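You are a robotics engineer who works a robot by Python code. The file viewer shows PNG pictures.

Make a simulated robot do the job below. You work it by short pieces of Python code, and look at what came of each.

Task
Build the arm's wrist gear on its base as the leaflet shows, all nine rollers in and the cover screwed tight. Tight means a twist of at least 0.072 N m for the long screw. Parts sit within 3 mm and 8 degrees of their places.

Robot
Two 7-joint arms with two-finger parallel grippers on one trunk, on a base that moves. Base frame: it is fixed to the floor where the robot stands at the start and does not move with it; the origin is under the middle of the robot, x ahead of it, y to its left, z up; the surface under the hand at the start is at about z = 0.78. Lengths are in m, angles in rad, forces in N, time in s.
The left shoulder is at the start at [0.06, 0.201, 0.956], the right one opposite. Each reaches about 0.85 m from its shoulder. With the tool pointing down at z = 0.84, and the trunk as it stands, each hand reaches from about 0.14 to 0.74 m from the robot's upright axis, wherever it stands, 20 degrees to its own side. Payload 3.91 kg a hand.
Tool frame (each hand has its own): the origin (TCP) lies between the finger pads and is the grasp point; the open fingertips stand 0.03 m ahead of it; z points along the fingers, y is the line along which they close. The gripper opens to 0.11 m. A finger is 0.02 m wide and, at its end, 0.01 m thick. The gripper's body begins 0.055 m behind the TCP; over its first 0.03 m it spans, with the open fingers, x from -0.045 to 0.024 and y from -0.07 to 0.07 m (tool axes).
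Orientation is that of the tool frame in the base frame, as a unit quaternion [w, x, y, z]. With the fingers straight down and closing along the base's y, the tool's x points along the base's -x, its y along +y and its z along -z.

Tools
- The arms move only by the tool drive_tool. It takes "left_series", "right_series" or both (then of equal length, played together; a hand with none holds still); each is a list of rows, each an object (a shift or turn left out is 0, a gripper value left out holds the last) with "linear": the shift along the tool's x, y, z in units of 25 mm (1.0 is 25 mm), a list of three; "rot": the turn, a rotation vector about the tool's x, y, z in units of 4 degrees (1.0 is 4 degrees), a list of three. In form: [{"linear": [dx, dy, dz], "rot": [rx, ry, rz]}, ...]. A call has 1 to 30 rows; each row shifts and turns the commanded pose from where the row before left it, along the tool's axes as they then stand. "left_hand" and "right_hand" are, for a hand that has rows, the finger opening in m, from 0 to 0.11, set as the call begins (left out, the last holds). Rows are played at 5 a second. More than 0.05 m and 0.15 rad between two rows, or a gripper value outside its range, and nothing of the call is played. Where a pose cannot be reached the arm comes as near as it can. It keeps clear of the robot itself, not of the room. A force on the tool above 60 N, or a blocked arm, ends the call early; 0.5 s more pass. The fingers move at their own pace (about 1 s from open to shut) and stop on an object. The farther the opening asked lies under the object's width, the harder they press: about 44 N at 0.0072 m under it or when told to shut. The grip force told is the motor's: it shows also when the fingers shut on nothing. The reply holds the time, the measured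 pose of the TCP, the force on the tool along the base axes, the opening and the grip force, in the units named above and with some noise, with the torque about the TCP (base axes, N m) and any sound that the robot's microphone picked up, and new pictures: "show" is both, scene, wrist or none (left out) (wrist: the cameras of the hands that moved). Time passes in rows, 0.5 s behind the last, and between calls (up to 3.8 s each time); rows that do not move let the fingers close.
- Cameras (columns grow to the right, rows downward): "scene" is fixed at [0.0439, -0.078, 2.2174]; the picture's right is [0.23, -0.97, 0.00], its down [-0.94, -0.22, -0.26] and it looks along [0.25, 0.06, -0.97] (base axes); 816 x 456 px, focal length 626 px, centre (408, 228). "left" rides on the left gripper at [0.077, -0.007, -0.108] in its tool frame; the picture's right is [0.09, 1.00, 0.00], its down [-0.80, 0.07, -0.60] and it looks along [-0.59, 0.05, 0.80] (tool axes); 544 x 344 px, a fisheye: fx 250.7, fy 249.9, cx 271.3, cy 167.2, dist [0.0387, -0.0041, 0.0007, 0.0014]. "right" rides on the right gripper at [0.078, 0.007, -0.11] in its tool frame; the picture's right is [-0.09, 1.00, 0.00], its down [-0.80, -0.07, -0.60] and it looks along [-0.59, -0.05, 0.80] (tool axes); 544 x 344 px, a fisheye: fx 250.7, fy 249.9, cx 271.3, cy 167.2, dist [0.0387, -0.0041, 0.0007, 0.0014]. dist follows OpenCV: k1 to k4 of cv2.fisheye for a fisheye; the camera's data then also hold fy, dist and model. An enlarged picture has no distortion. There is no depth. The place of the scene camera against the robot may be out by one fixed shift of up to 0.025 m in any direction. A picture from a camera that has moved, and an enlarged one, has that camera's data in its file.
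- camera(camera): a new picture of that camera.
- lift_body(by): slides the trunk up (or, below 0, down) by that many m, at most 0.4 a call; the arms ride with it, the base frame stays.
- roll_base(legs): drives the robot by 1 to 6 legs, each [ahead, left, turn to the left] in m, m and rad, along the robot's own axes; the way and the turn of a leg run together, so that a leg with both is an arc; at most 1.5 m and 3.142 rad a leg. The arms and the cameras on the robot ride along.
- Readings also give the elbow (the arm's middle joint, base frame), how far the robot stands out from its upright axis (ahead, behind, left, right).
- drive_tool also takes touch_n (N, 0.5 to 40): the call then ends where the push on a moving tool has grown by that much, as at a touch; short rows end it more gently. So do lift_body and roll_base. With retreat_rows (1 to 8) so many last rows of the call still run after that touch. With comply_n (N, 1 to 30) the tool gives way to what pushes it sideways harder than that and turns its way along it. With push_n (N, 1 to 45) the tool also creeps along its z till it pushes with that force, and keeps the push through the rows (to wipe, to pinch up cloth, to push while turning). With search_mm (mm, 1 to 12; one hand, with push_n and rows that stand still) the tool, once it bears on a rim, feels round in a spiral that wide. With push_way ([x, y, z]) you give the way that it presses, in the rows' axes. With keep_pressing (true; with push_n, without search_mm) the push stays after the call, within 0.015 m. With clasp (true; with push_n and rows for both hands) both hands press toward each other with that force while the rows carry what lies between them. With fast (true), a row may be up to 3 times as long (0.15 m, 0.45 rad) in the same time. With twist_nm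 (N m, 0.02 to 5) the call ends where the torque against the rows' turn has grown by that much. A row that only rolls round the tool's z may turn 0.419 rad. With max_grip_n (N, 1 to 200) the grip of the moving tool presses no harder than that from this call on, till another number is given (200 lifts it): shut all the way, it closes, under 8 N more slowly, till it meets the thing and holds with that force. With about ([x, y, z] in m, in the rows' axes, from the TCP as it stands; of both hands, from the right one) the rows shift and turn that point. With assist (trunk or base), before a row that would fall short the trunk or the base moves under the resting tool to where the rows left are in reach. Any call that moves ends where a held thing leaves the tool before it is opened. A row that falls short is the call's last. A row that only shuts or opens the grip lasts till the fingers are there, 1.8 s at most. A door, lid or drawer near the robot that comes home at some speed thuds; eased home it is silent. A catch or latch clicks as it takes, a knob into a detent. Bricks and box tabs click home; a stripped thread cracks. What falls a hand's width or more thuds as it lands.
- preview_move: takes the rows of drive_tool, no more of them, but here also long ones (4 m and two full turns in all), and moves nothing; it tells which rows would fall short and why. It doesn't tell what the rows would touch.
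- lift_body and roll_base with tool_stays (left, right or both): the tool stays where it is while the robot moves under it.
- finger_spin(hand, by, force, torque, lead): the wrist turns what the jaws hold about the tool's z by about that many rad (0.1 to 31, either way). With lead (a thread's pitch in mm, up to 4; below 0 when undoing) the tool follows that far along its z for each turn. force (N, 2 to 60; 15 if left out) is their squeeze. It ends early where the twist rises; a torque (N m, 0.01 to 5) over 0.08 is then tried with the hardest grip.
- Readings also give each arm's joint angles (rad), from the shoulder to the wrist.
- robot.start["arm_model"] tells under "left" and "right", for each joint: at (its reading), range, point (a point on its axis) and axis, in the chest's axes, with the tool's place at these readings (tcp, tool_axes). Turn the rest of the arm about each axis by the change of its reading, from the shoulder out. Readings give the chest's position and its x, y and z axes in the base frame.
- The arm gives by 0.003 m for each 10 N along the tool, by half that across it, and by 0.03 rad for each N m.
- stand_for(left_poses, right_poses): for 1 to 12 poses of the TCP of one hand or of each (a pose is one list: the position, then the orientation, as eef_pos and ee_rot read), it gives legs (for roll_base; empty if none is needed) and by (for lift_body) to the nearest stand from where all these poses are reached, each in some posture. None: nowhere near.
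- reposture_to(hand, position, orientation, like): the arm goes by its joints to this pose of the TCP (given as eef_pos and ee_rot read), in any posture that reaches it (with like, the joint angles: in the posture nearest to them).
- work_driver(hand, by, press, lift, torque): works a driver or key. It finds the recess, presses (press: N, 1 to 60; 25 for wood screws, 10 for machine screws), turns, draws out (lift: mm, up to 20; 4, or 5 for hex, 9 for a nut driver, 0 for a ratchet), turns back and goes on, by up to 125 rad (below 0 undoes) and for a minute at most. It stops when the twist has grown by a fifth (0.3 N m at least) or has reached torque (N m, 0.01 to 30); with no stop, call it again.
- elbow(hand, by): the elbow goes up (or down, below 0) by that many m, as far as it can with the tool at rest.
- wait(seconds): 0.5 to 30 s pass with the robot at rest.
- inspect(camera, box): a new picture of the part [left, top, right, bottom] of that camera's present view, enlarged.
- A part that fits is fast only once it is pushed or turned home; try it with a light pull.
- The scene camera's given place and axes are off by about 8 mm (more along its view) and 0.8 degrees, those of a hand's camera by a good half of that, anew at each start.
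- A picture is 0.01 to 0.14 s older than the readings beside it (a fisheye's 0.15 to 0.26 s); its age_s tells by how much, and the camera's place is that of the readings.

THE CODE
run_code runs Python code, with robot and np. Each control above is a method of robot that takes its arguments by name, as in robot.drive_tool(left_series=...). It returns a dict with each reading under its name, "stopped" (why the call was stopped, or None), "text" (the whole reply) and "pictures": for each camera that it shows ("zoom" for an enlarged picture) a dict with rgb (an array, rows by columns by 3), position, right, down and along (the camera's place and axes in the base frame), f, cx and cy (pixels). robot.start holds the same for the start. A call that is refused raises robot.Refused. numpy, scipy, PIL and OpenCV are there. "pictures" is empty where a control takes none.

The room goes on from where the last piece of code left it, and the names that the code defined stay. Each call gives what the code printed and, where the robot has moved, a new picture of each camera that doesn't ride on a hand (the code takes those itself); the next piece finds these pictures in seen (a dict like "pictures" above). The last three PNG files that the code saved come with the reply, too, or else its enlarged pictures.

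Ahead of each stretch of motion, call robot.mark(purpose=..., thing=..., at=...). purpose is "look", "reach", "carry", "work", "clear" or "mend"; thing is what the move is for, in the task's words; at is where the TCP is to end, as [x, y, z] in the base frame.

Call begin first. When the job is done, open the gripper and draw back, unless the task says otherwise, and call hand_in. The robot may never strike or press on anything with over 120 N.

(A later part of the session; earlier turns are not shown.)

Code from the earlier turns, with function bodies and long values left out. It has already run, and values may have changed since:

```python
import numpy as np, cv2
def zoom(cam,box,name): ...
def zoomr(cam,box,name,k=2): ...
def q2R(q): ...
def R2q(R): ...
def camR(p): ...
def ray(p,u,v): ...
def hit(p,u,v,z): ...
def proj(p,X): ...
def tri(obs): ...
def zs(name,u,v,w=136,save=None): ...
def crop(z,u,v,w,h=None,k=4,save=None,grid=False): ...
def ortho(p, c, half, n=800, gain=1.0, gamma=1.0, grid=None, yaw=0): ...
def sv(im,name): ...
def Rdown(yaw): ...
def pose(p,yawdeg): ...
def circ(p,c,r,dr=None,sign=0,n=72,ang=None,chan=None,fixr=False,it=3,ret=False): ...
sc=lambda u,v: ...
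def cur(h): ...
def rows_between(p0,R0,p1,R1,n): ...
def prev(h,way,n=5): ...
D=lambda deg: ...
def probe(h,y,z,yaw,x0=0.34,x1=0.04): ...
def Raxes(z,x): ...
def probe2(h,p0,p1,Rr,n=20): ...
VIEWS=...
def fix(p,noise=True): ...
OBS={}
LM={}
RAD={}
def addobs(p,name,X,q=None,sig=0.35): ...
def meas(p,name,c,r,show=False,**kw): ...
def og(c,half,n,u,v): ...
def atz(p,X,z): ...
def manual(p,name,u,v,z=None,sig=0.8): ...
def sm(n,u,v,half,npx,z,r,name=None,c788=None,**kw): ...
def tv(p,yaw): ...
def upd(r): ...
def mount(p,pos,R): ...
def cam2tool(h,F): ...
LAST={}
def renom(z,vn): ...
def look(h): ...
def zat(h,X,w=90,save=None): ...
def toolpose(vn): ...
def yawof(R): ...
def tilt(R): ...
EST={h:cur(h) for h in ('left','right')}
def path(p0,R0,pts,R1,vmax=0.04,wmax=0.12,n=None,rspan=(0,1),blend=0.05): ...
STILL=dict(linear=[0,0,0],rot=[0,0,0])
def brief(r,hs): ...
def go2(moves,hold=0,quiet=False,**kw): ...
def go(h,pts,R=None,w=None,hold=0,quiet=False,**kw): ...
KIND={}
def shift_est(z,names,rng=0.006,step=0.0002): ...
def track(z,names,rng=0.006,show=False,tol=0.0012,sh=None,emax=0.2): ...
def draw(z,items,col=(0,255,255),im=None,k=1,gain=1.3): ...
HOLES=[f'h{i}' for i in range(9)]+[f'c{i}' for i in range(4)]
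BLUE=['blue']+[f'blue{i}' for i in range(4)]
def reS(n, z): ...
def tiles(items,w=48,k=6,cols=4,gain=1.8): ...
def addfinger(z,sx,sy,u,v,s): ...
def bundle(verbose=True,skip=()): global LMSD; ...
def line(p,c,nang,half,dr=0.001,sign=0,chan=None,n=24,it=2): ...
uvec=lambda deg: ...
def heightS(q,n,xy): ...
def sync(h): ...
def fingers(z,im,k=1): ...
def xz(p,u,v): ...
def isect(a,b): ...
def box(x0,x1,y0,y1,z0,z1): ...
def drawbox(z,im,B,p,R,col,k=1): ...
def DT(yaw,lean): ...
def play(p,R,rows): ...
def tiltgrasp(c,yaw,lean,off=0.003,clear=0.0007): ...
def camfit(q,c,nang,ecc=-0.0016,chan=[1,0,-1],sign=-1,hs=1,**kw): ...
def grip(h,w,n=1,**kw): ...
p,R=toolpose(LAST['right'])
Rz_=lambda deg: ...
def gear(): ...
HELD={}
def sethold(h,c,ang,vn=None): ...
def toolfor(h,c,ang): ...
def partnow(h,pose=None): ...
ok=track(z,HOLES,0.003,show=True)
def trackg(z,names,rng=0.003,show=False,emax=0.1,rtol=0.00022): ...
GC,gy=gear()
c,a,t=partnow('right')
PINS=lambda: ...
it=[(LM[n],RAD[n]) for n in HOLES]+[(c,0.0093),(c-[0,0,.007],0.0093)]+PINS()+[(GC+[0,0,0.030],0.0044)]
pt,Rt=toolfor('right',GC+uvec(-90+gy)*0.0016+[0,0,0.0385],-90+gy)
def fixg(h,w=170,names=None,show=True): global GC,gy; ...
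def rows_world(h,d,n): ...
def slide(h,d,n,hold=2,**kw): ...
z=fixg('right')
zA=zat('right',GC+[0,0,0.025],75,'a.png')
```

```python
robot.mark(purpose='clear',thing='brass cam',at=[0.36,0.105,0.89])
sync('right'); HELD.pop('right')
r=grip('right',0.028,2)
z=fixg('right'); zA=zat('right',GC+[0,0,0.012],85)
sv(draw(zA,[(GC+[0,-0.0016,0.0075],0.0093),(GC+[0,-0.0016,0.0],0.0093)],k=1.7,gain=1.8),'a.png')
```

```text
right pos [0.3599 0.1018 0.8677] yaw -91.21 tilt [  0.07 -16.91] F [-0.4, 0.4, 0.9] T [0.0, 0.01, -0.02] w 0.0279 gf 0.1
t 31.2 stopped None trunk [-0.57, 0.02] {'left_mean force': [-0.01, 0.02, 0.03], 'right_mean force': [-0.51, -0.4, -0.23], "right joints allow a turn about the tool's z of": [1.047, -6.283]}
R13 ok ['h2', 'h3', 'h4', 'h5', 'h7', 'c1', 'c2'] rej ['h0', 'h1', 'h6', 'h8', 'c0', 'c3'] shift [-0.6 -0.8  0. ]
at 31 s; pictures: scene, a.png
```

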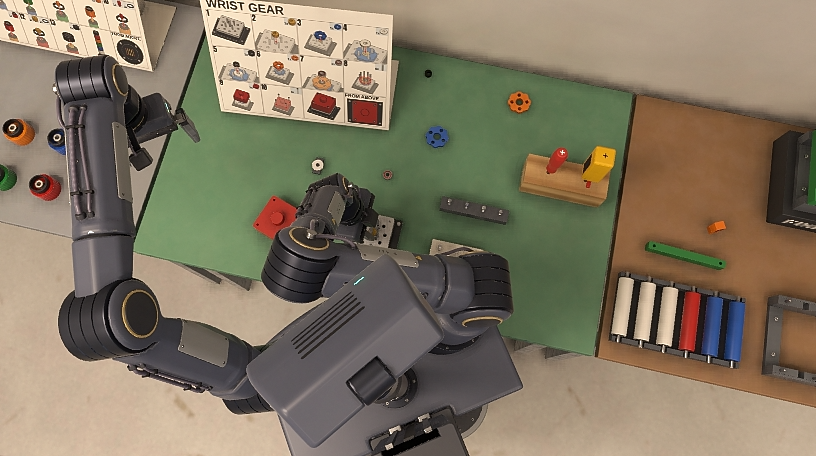

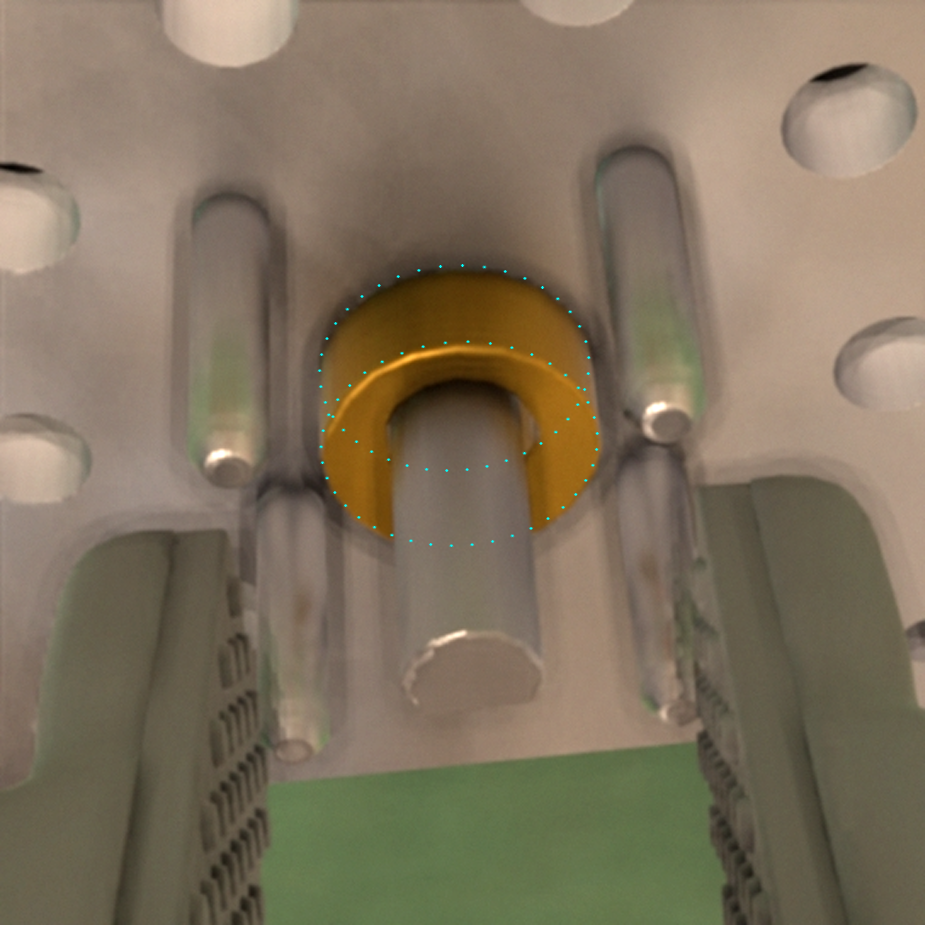

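```python
def discpose(nm):
    P=np.array([LM[f'{nm}{i}'] for i in range(4)]); c=LM[nm]; a=np.degrees(np.arctan2(P[:,1]-c[1],P[:,0]-c[0])); return c,np.mean((a-a[0]+45)%90-45+a[0]),np.linalg.norm(P-c,axis=1)*1e3
print(discpose('blue'),discpose('orange'))
cB,aB,_=discpose('blue'); ZT=0.7803
sync('right'); p0=EST['right'][0]
ph=np.array([cB[0],cB[1],ZT+0.03+0.022]); Rh=D(aB+45)
pts=[p0+[0,0.003,0.055],[cB[0]-0.03,cB[1]+0.01,0.90],ph]
rows=path(*EST['right'],pts,Rh,rspan=(0.12,0.9),n=24); print(robot.preview_move(right_series=rows)['text'])
robot.mark(purpose='reach',thing='blue disc',at=[float(cB[0]),float(cB[1]),ZT+0.031])
r=go('right',pts,Rh,w=0.066,rspan=(0.12,0.9),n=24,hold=2)
F=look('right'); z=zat('right',cB,130); ok=track(z,BLUE,0.005,show=True); bundle(False)
p,R=toolpose(LAST['right']); print(p,yawof(R),tilt(R),discpose('blue'))
sv(fingers(z,draw(z,ok,k=1.5),1.5),'a.png')
```

```text
(array([0.6365, 0.0026, 0.7884]), np.float64(-22.12795132977642), array([18.5343, 18.4727, 18.4765, 18.5091])) (array([ 0.7704, -0.1768,  0.7882]), np.float64(12.322152200012322), array([18.4705, 18.483 , 18.466 , 18.5229]))
every row is in reach
Traceback (most recent call last):
  File "code46", line 11, in <module>
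    r=go('right',pts,Rh,w=0.066,rspan=(0.12,0.9),n=24,hold=2)
  File "code20", line 72, in go
    return go2({h:m},hold=hold,quiet=quiet,**kw)
  File "code20", line 60, in go2
    r=upd(robot.drive_tool(**args,**kw))
          ~~~~~~~~~~~~~~~~^^^^^^^^^^^^^
Refused: row 11 steps farther than a row can; nothing moved
at 31 s; pictures: scene
```

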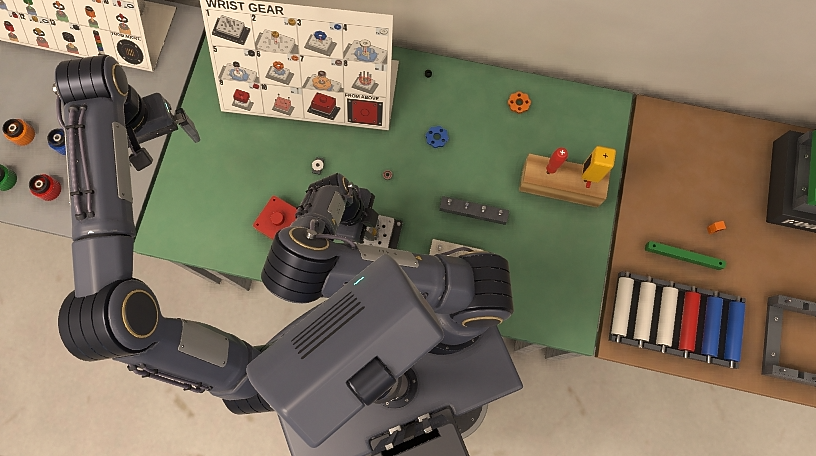

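```python
Rh=D(aB)
rows=path(*EST['right'],pts,Rh,rspan=(0.1,0.95),n=20); print(robot.preview_move(right_series=rows)['text'])
r=go('right',pts,Rh,w=0.066,rspan=(0.1,0.95),n=20,hold=2)
F=look('right'); z=zat('right',cB,130); ok=track(z,BLUE,0.005,show=True); bundle(False)
p,R=toolpose(LAST['right']); print(p,yawof(R),tilt(R),discpose('blue'))
sv(fingers(z,draw(z,ok,k=1.5),1.5),'a.png')
```

```text
every row is in reach
right pos [0.6357 0.0031 0.8311] yaw -22.37 tilt [-0.07  0.25] F [-0.5, -0.2, 0.4] T [0.0, -0.02, -0.02] w 0.0662 gf 0.1
t 36.1 stopped None trunk [-0.57, 0.02] {'left_mean force': [0.02, -0.28, -0.22], 'right_mean force': [0.03, 0.01, 0.21], "right joints allow a turn about the tool's z of": [3.142, -4.538]}
R14 blue [0.1  0.11 0.  ] 9.84 0.052 
R14 blue0 [0.15 0.11 0.  ] 4.48 0.054 
R14 blue1 [0.22 0.19 0.  ] 4.47 0.063 
R14 blue2 [0.07 0.19 0.  ] 4.43 0.063 
R14 blue3 [0.05 0.14 0.  ] 4.44 0.069 
[0.6361 0.0027 0.8316] -22.33503042628664 [-0.0203  0.098 ] (array([0.6365, 0.0026, 0.7884]), np.float64(-22.1904657377503), array([18.5411, 18.5153, 18.4937, 18.4828]))
at 36 s; pictures: scene, a.png
```

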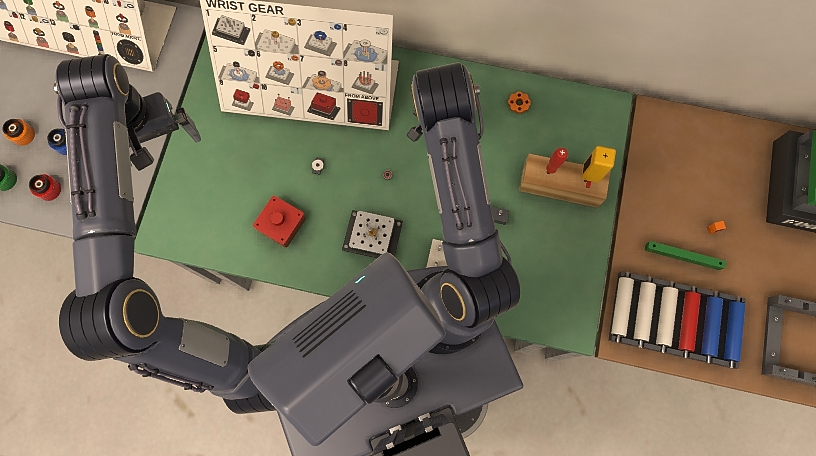

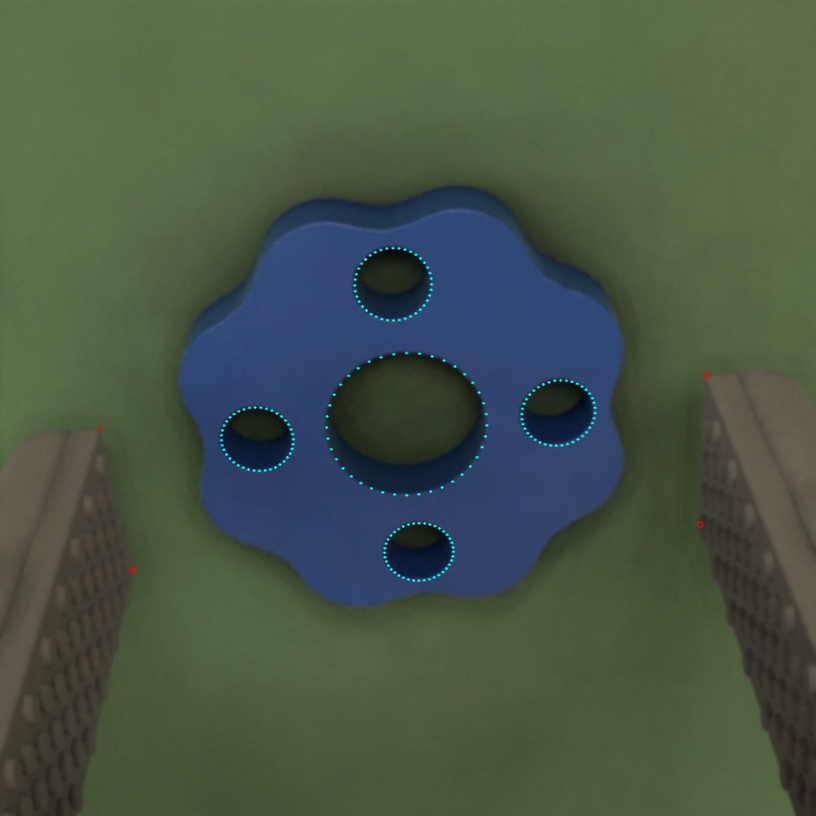

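```python
def retire(names):
    for (v,n) in list(OBS):
        if n in names: OBS[(v,n+'_old')]=OBS.pop((v,n))
    for n in names: LM[n+'_old']=LM[n].copy(); RAD[n+'_old']=RAD[n]; KIND[n+'_old']=KIND.get(n)
def fit_disc(z,c,ang,kind,show=True):
    q=fix(z); c=np.array(c,float)
    for it in range(3):
        P=[];E=[]
        for k in range(4):
            cc,rr,e=circ(q,c+uvec(ang+90*k)*0.0185,0.00447,dr=0.001,**kind); P.append(cc); E.append(e)
        c0,r0,e0=circ(q,c,0.00985,dr=0.001,**kind); P=np.array(P); m=P.mean(0)
        s=np.mean(np.linalg.norm(P-m,axis=1))/0.0185; a=np.degrees(np.arctan2(P[:,1]-m[1],P[:,0]-m[0])); ang=ang+np.mean((a-ang+45)%90-45)
        c=q['position']+((m*2+c0)/3-q['position'])/s
    if show: print('disc',c,round(ang,2),'r0',round(r0*1e3,2),'c0-m',((c0-m)*1e3).round(2),'rad',(np.linalg.norm(P-m,axis=1)*1e3).round(2),np.round(E,3))
    return c,ang
cB,aB,_=discpose('blue'); sync('right')
r=go('right',[[cB[0],cB[1],cB[2]-0.0075+0.0013+0.03]],D(aB),n=4,touch_n=4)
r=grip('right',0.0,1,max_grip_n=25)
F=look('right'); z=zat('right',cB,120); retire(BLUE)
c,a=fit_disc(z,cB,aB,KIND['blue']); sethold('right',c,a); print(HELD['right'][0]*1e3)
sv(fingers(z,draw(z,[(c,0.00985)]+[(c+uvec(a+90*k)*0.0185,0.00447) for k in range(4)],k=1.5),1.5),'a.png')
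```

```text
right pos [0.6367 0.0031 0.8118] yaw -22.37 tilt [-0.07  0.25] F [0.2, 0.1, -0.3] T [0.0, -0.01, 0.0] w 0.0662 gf 0.1
t 37.5 stopped None trunk [-0.57, 0.02] {"right joints allow a turn about the tool's z of": [3.142, -4.538]}
right pos [0.6365 0.0033 0.8122] yaw -21.79 tilt [0.16 0.2 ] F [0.3, -0.7, 1.5] T [0.02, 0.02, -0.01] w 0.0525 gf 26.1
t 39.0 stopped None trunk [-0.57, 0.02] {'left_mean force': [0.06, -0.06, 0.09], 'right_mean force': [0.05, -0.22, 0.21], "right joints allow a turn about the tool's z of": [3.142, -4.538]}
disc [0.6364 0.0036 0.7892] -22.19 r0 9.84 c0-m [-0.08  0.02  0.  ] rad [18.54 18.45 18.58 18.45] [0.07  0.067 0.048 0.077]
[ 0.5942 -0.0621 23.255 ]
at 39 s; pictures: scene, a.png
```

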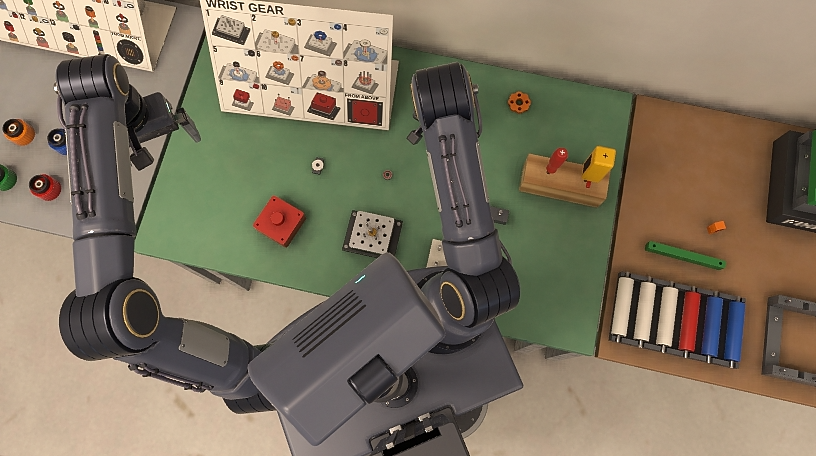

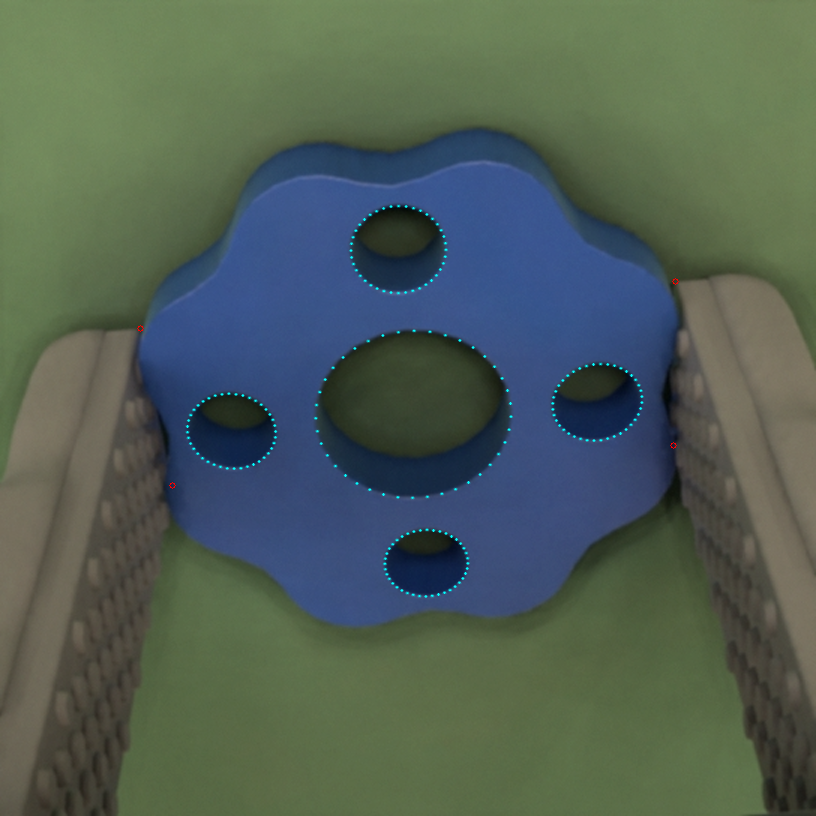

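```python
sync('right'); p0=EST['right'][0]; GC,gy=gear()
ph,Rh=toolfor('right',GC+[0,-0.0016,0.0075+0.035],-45+gy)
robot.mark(purpose='carry',thing='blue disc',at=[float(x) for x in ph-[0,0,0.035]])
r=go('right',[p0+[-0.01,0.003,0.10],ph+[0.015,-0.005,0.035],ph],Rh,rspan=(0.1,0.9),hold=3)
z=fixg('right',190); c,a,t=partnow('right'); c,a=fit_disc(zat('right',c,120),c,a,KIND['blue']); sethold('right',c,a); print(HELD['right'][0]*1e3,(c-GC)*1e3)
DISC=lambda c,a:[(c,0.00985)]+[(c+uvec(a+90*k)*0.0185,0.00447) for k in range(4)]
sv(draw(z,[(LM[n],RAD[n]) for n in HOLES]+PINS()+DISC(c,a)+[(GC+[0,-0.0016,0.0075],0.0093)],k=2),'a.png')
```

```text
right pos [0.3616 0.0974 0.8835] yaw -44.92 tilt [-0.08  0.41] F [-1.1, -0.5, 0.5] T [0.01, 0.02, -0.02] w 0.0525 gf 25.6
t 42.6 stopped None trunk [-0.57, 0.02] {'left_mean force': [-0.2, 0.15, 0.2], 'right_mean force': [0.04, -0.16, -0.4], "right joints allow a turn about the tool's z of": [2.269, -5.934]}
R16 ok ['h4', 'h5', 'h6', 'h7', 'c1', 'c2', 'c3'] rej ['h0', 'h1', 'h2', 'h3', 'h8', 'c0'] shift [-0.4  0.6  0. ]
part [ 1.57 -0.07 43.82] -45.28 [ 0.23 -0.2 ]
disc [0.362  0.0976 0.8598] -45.26 r0 9.88 c0-m [-0.03  0.02  0.  ] rad [18.49 18.51 18.48 18.53] [0.051 0.053 0.05  0.047]
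[ 0.3477 -0.0745 23.8668] [ 1.7328 -0.2478 43.2111]
at 43 s; pictures: scene, a.png
```

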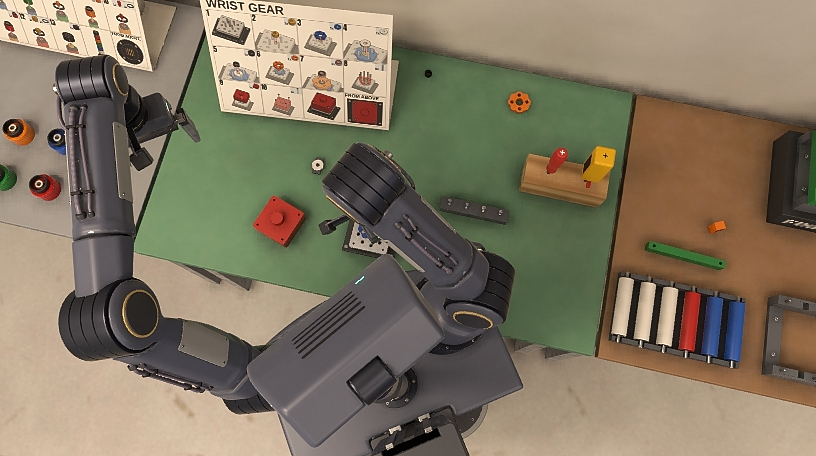

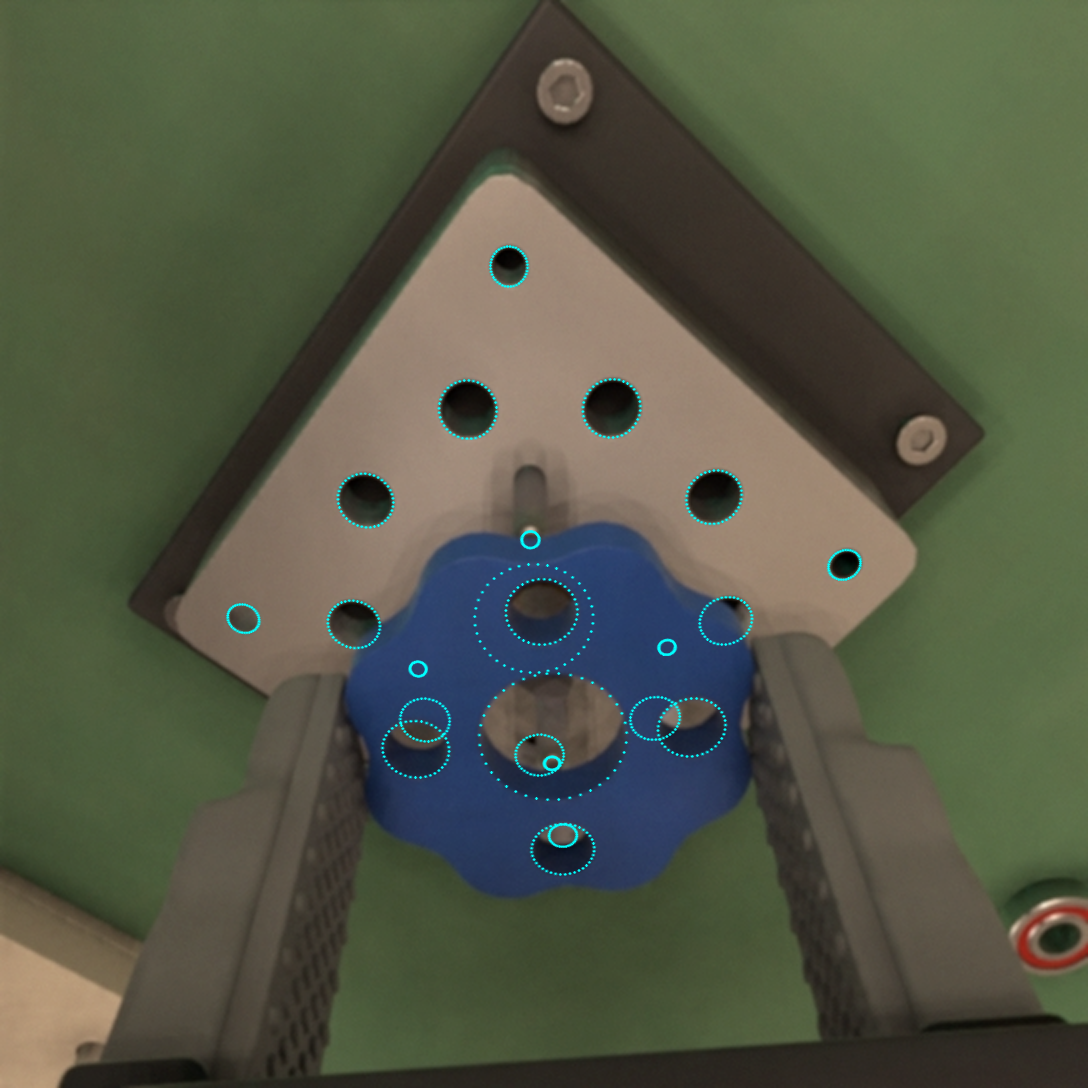

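```python
HELD['right']=(np.array([0.00047,-0.00007,0.02356]),HELD['right'][1])
sync('right')
pt,Rt=toolfor('right',GC+[0,-0.0013,0.0075+0.0245],-45+gy)
r=go('right',[pt],Rt,n=4,hold=2)
z=fixg('right',200); c,a,t=partnow('right')
sv(draw(z,[(LM[n],RAD[n]) for n in HOLES]+PINS()+DISC(c,a),k=1.6),'a.png')
```

```text
right pos [0.3608 0.0963 0.8712] yaw -44.31 tilt [-0.06  0.15] F [0.4, -0.3, 0.3] T [0.01, -0.01, 0.03] w 0.0525 gf 26.0
t 43.9 stopped None trunk [-0.57, 0.02] {'left_mean force': [0.11, -0.24, 0.33], 'right_mean force': [-0.15, -0.28, -0.44], "right joints allow a turn about the tool's z of": [2.269, -6.109]}
R17 ok ['h4', 'h5', 'h6', 'h7', 'c1', 'c2', 'c3'] rej ['h0', 'h1', 'h2', 'h3', 'h8', 'c0'] shift [0.8 0.2 0. ]
part [-0.55 -1.94 31.33] -44.69 [0.01 0.14]
at 44 s; pictures: scene, a.png
```

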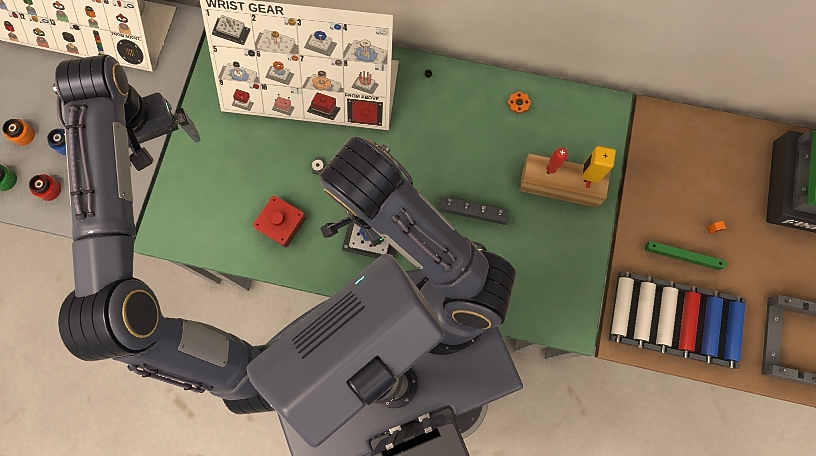

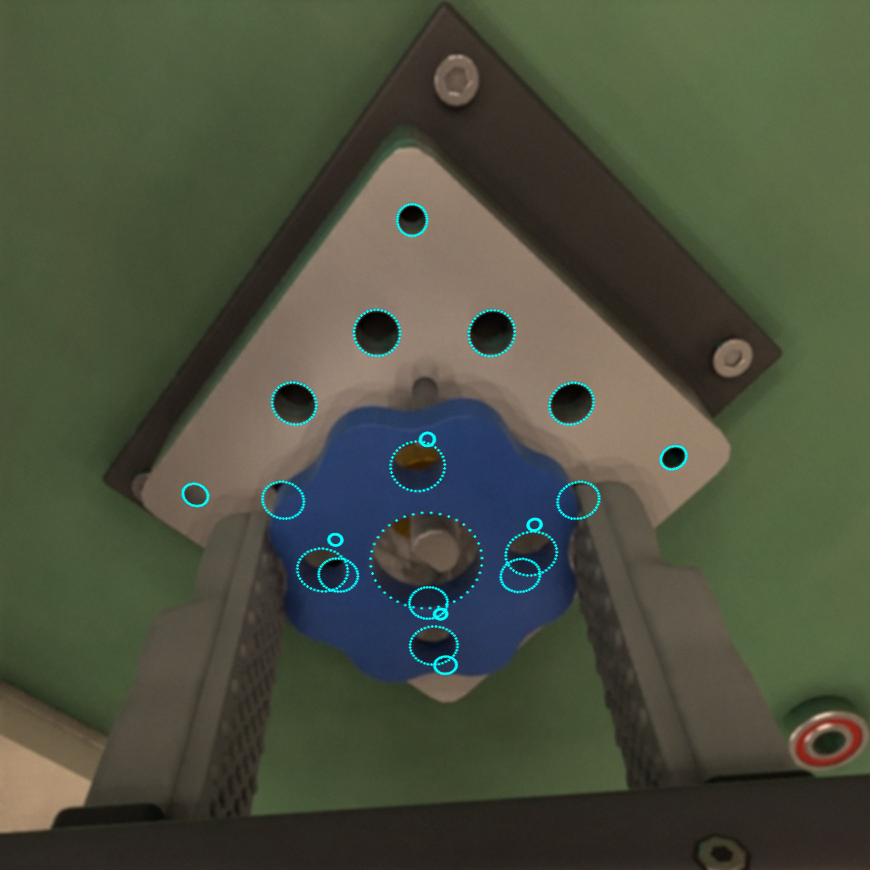

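```python
sync('right')
pt,Rt=toolfor('right',GC+[0,-0.0015,0.0075+0.0093],-45+gy); p0=EST['right'][0]
r=go('right',[[pt[0],pt[1],p0[2]-0.001],pt],Rt,n=7,hold=2,touch_n=3,blend=0.001,rspan=(0,0.3))
z=fixg('right',200); c,a,t=partnow('right'); zA=zat('right',c,110)
sv(draw(zA,PINS()+DISC(c,a)+[(GC+[0,-0.0017,0.0075],0.0093)],k=1.6,gain=1.8),'a.png')
```

```text
right pos [0.3597 0.0962 0.8567] yaw -44.92 tilt [-0.17  0.19] F [-0.1, -0.1, -0.2] T [0.01, 0.0, 0.01] w 0.0525 gf 25.9
t 45.9 stopped None trunk [-0.57, 0.02] {'left_mean force': [0.4, 0.25, -0.05], 'right_mean force': [0.52, 0.21, -0.37], "right joints allow a turn about the tool's z of": [2.269, -6.109]}
R18 ok ['h4', 'h5', 'h6', 'h7', 'c0', 'c1', 'c2', 'c3'] rej ['h0', 'h1', 'h2', 'h3', 'h8'] shift [-0.4  0.2  0. ]
part [-0.69 -1.67 16.74] -45.25 [0.06 0.16]
at 46 s; pictures: scene, a.png
```

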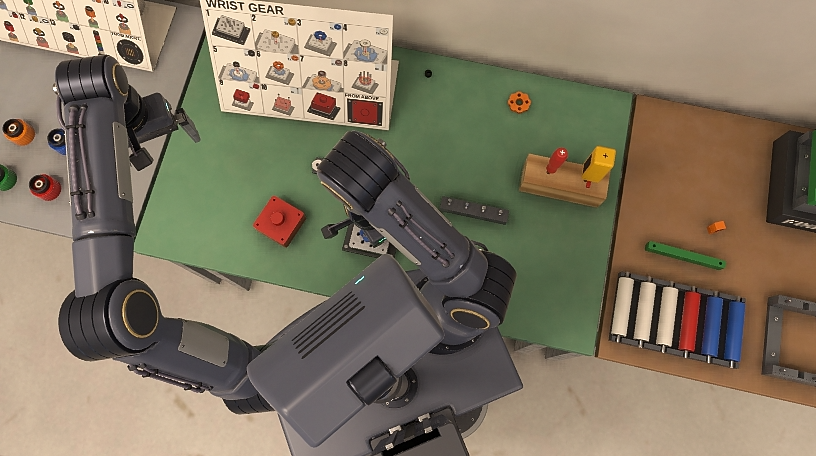

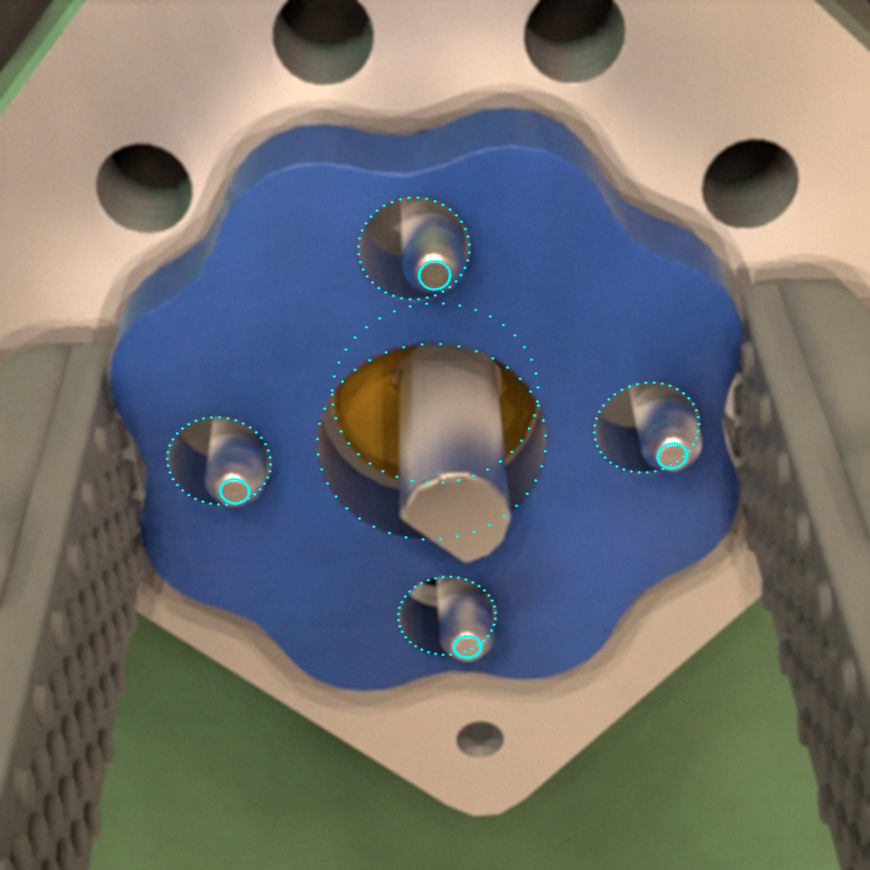

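```python
sync('right')
pt,Rt=toolfor('right',GC+[0.0001,-0.0017,0.0075+0.0002],-45.1+gy); p0=EST['right'][0]
r=go('right',[[pt[0],pt[1],p0[2]-0.0005],pt],Rt,n=7,hold=2,touch_n=4,blend=0.0005,rspan=(0,0.3))
z=fixg('right',200); c,a,t=partnow('right'); zA=zat('right',c,110)
sv(draw(zA,PINS()+DISC(c,a)+[(GC+[0,-0.0017,0.0075],0.0093)],k=1.6,gain=1.8),'a.png')
```

```text
right pos [0.3606 0.0971 0.8557] yaw -44.92 tilt [-0.17  0.19] F [0.3, 1.4, 0.6] T [0.01, -0.04, 0.02] w 0.0525 gf 25.9
t 47.2 stopped stopped in row 4 (right hand): the force on the tool changed by as much as was asked; the commanded pose now lies on the row's line, as far along as the tool got trunk [-0.571, 0.019] {"right joints allow a turn about the tool's z of": [2.443, -6.109], 'stopped in row 4 (right hand)': "the force on the tool changed by as much as was asked; the commanded pose now lies on the row's line, as far along as the tool got"}
R19 ok ['h4', 'h5', 'h6', 'h7', 'c0', 'c1', 'c2', 'c3'] rej ['h0', 'h1', 'h2', 'h3', 'h8'] shift [0.2 1.4 0. ]
part [ 0.4  -1.81 15.48] -45.23 [0.07 0.16]
at 47 s; pictures: scene, a.png
```

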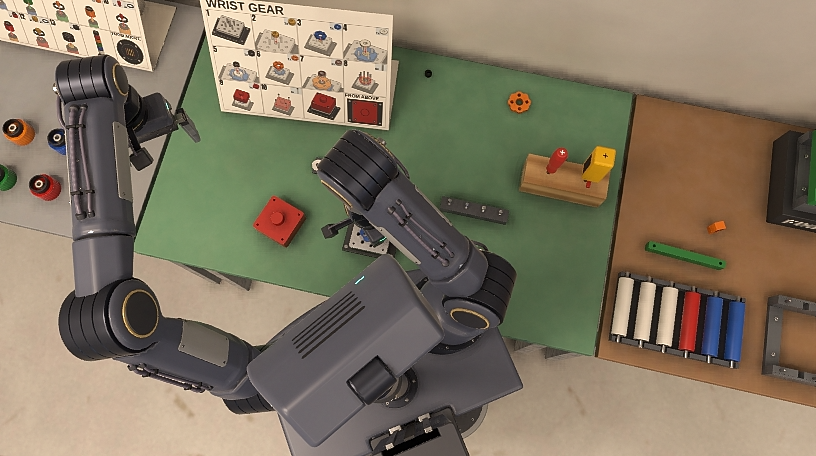

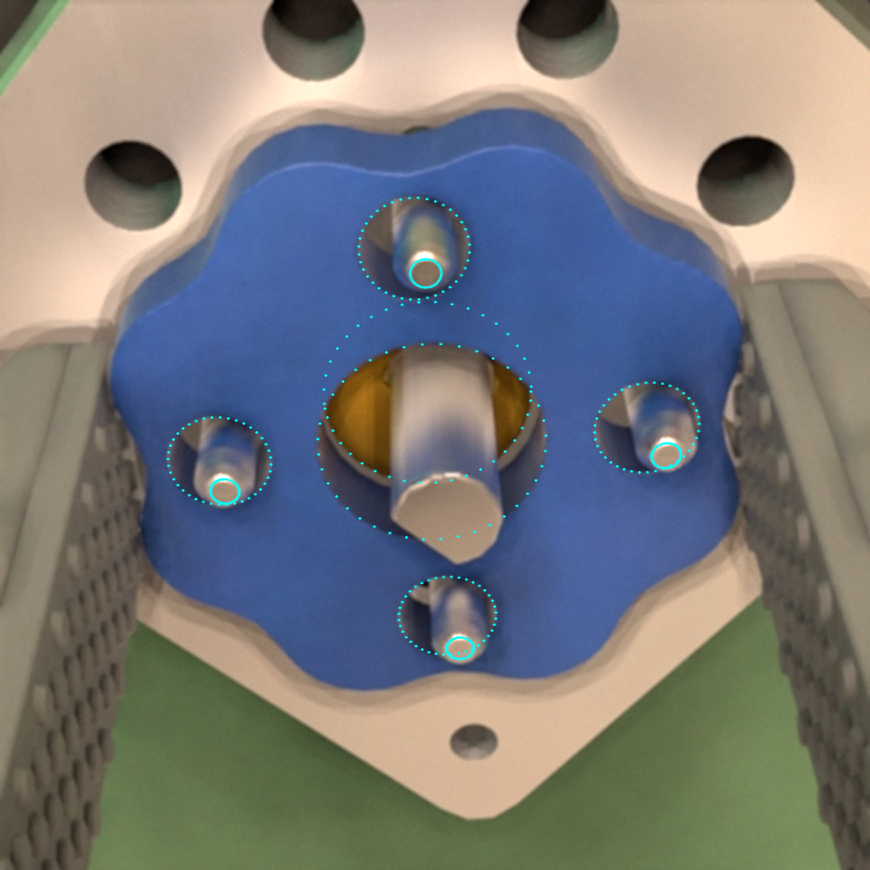

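```python
for zz_,an in ((VIEWS['R13']['zs'][-1],(-40,220)),(zA,(-140,50))):
    cc,rr,e=circ(fix(zz_),GC+[0,-0.0017,0.0075],0.00933,dr=0.001,sign=-1,chan=[1,0,-1],ang=an,fixr=True); print((cc-GC)*1e3,e)
c2,a2=fit_disc(zA,c,a,KIND['blue']); print((c2-GC)*1e3)
```

```text
[ 0.1014 -1.9528  7.5   ] 0.058803419278321764
[-0.1999 -1.5687  7.5   ] 0.18022872876505108
disc [0.3606 0.0965 0.8325] -45.25 r0 9.88 c0-m [ 0.   -0.01  0.  ] rad [18.51 18.49 18.51 18.5 ] [0.061 0.065 0.041 0.051]
[ 0.2714 -1.6633 15.8357]
at 47 s; pictures: none, as the robot has not moved
```

```python
sync('right'); p0=EST['right'][0]
R=EST['right'][1]
rows=rows_world('right',[-0.00035,0.0001,0],1)+[STILL]+rows_world('right',[0,0,-0.0082],6)+[STILL]*2
r=upd(robot.drive_tool(right_series=rows,touch_n=5)); brief(r,['right'])
z=fixg('right',200); c,a,t=partnow('right'); zA=zat('right',c,110)
sv(draw(zA,PINS()+DISC(c,a)+[(GC+[0,-0.0017,0.0075],0.0093)],k=1.6,gain=1.8),'a.png')
```

```text
right pos [0.3599 0.0959 0.8472] yaw -44.92 tilt [-0.02  0.26] F [-1.0, -0.5, 4.2] T [0.03, -0.03, 0.01] w 0.0525 gf 26.0
t 49.4 stopped None trunk [-0.571, 0.019] {'left_mean force': [-0.08, 0.05, -0.09], 'right_mean force': [-0.54, 0.24, 2.2], "right joints allow a turn about the tool's z of": [2.443, -6.109]}
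R20 ok ['h5', 'h6', 'h7', 'c1', 'c2', 'c3'] rej ['h0', 'h1', 'h2', 'h3', 'h4', 'h8', 'c0'] shift [-0.2 -0.6  0. ]
part [-0.37 -1.14  7.36] -45.28 [-0.01  0.09]
at 49 s; pictures: scene, a.png
```

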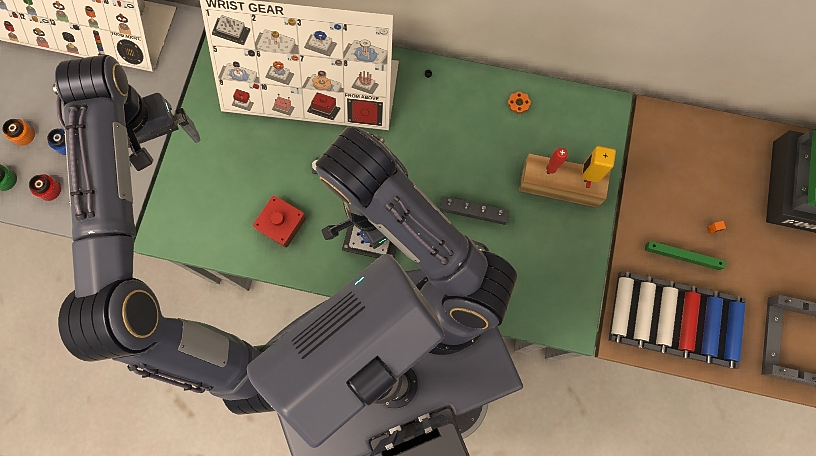

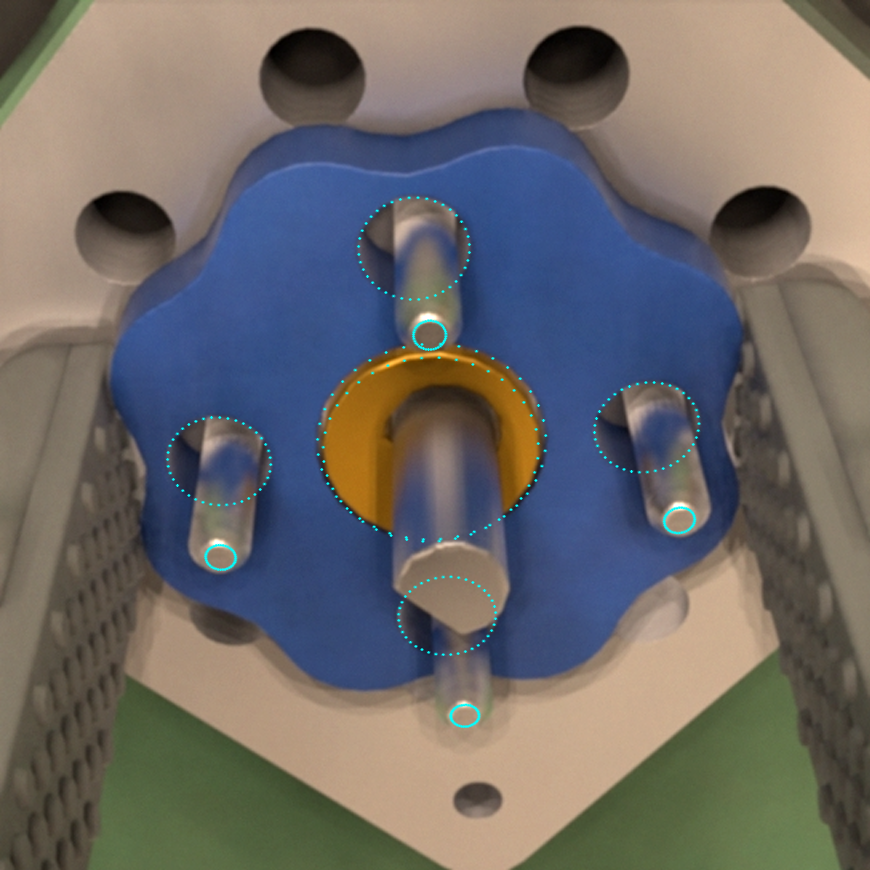

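```python
sync('right'); pt,Rt=toolfor('right',GC+[0,-0.0016,0.0079],-45+gy)
r=go('right',[pt],Rt,n=1,hold=1)
robot.mark(purpose='clear',thing='blue disc',at=[0.36,0.097,0.90])
r=grip('right',0.060,1); HELD.pop('right')
z=fixg('right',200); c,a=fit_disc(zat('right',GC+[0,0,0.008],110),GC+[0,-0.0016,0.0075],-45,KIND['blue']); print((c-GC)*1e3)
print(LM['wash'],RAD['wash'],LM['bear'])
```

```text
right pos [0.3604 0.0957 0.8473] yaw -44.30 tilt [-0.4   0.53] F [-1.6, 0.8, 3.2] T [-0.04, -0.01, 0.0] w 0.0525 gf 26.3
t 49.9 stopped None trunk [-0.571, 0.019] {"right joints allow a turn about the tool's z of": [2.443, -6.109]}
right pos [0.36   0.0964 0.8461] yaw -44.30 tilt [0.26 0.64] F [1.0, -0.6, 0.4] T [0.05, 0.01, -0.01] w 0.0602 gf 0.0
t 51.2 stopped None trunk [-0.571, 0.019] {'left_mean force': [-0.1, -0.05, -0.01], 'right_mean force': [0.1, 0.03, 0.62], "right joints allow a turn about the tool's z of": [2.443, -6.109]}
R21 ok ['h4', 'h5', 'h6', 'h7', 'c0', 'c1', 'c2'] rej ['h0', 'h1', 'h2', 'h3', 'h8', 'c3'] shift [-0.2  0.2  0. ]
disc [0.3603 0.0968 0.8239] -44.65 r0 9.42 c0-m [-0.33 -0.22  0.  ] rad [18.46 18.52 18.49 18.54] [0.095 0.056 0.05  0.063]
[-0.089  -1.2663  7.3131]
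[0.5    0.2677 0.7924] 0.013478607162757858 [0.5143 0.0982 0.7883]
at 51 s; pictures: scene, 292_zoom.png, 293_zoom.png
```

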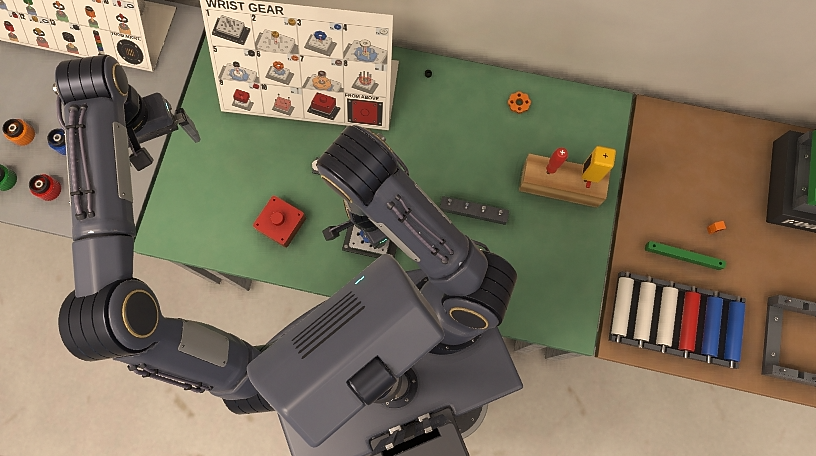

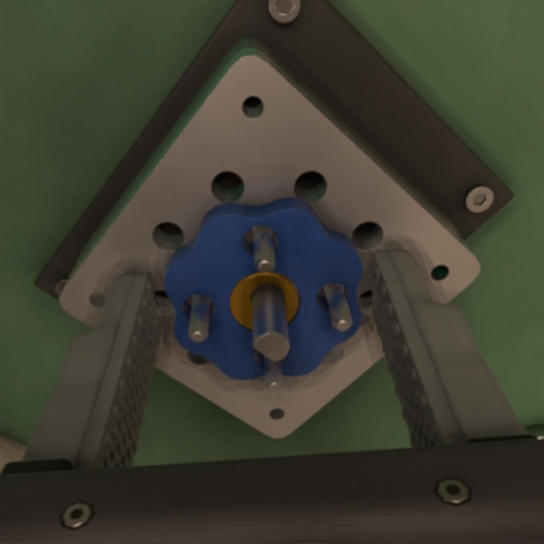

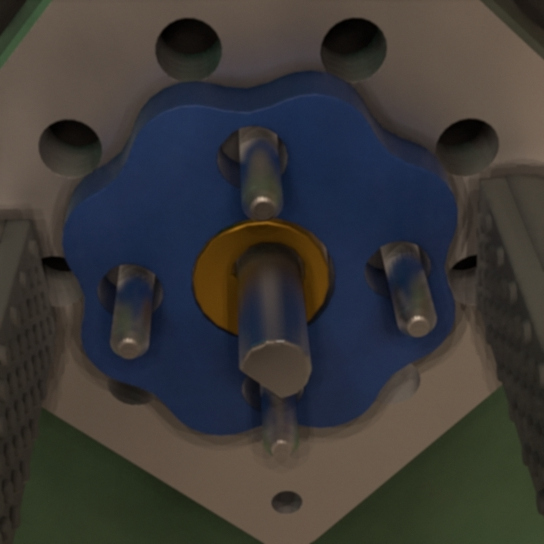

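```python
sync('right'); p0=EST['right'][0]; cW=LM['wash'].copy()
ph=cW+[0,0,0.03+0.012]
robot.mark(purpose='reach',thing='washer',at=[float(cW[0]),float(cW[1]),0.819])
r=go('right',[p0+[0,0,0.065],ph+[-0.015,-0.02,0.06],ph],D(0),rspan=(0.2,0.9),hold=3,blend=0.035,w=0.06)
F=look('right'); z=zat('right',cW,100); ok=track(z,['wash'],0.004,show=True)
zb2=zat('right',LM['bear'],60); track(zb2,['bear'],0.004,show=True)
bundle(); p,R=toolpose(LAST['right']); print(p,yawof(R),tilt(R),LM['wash'])
cW=LM['wash'].copy()
sv(np.hstack([draw(z,[(cW,0.0135),(cW-[0,0,0.003],0.0135)],k=1.5,gain=1),ortho(fix(z),cW,0.02,816,1,1,0.002)]),'a.png')
```

```text
right pos [0.5003 0.2662 0.8342] yaw -0.23 tilt [-0.46 -0.23] F [-0.3, 0.1, -0.5] T [0.05, 0.02, 0.01] w 0.0602 gf 0.1
t 54.7 stopped None trunk [-0.571, 0.019] {'left_mean force': [-0.17, 0.2, -0.28], 'right_mean force': [0.15, -0.2, -0.31], "right joints allow a turn about the tool's z of": [2.618, -4.712]}
R22 wash [ 0.28 -0.57  0.  ] 13.47 0.03 
R22 bear [ 0.04 -0.92  0.  ] 7.01 0.049 
scene [-5.13  2.41 -4.02  9.24  6.9  -6.03] sd [2.56 2.52 1.8  1.71 1.91 0.81]
left [  5.79   3.11 -11.21   6.2    2.97   3.19] sd [0.38 0.22 0.39 0.9  1.48 1.01]
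right [ 9.06 -2.1  -7.09 -0.3  -0.27  9.27] sd [0.26 0.19 0.33 0.92 1.21 0.8 ]
finger [9.7102 0.8884] max res 0.21 cost 134/416 res mm median 0.044 [(('S', 'r0'), 0.41), (('R1', 'wash'), 0.4), (('R0', 'shaft'), 0.38), (('L1', 'blue2_old'), 0.32)]
[0.5003 0.2666 0.8344] -0.1607687541450174 [-0.3467 -0.2436] [0.5    0.2676 0.7927]
at 55 s; pictures: scene, a.png
```

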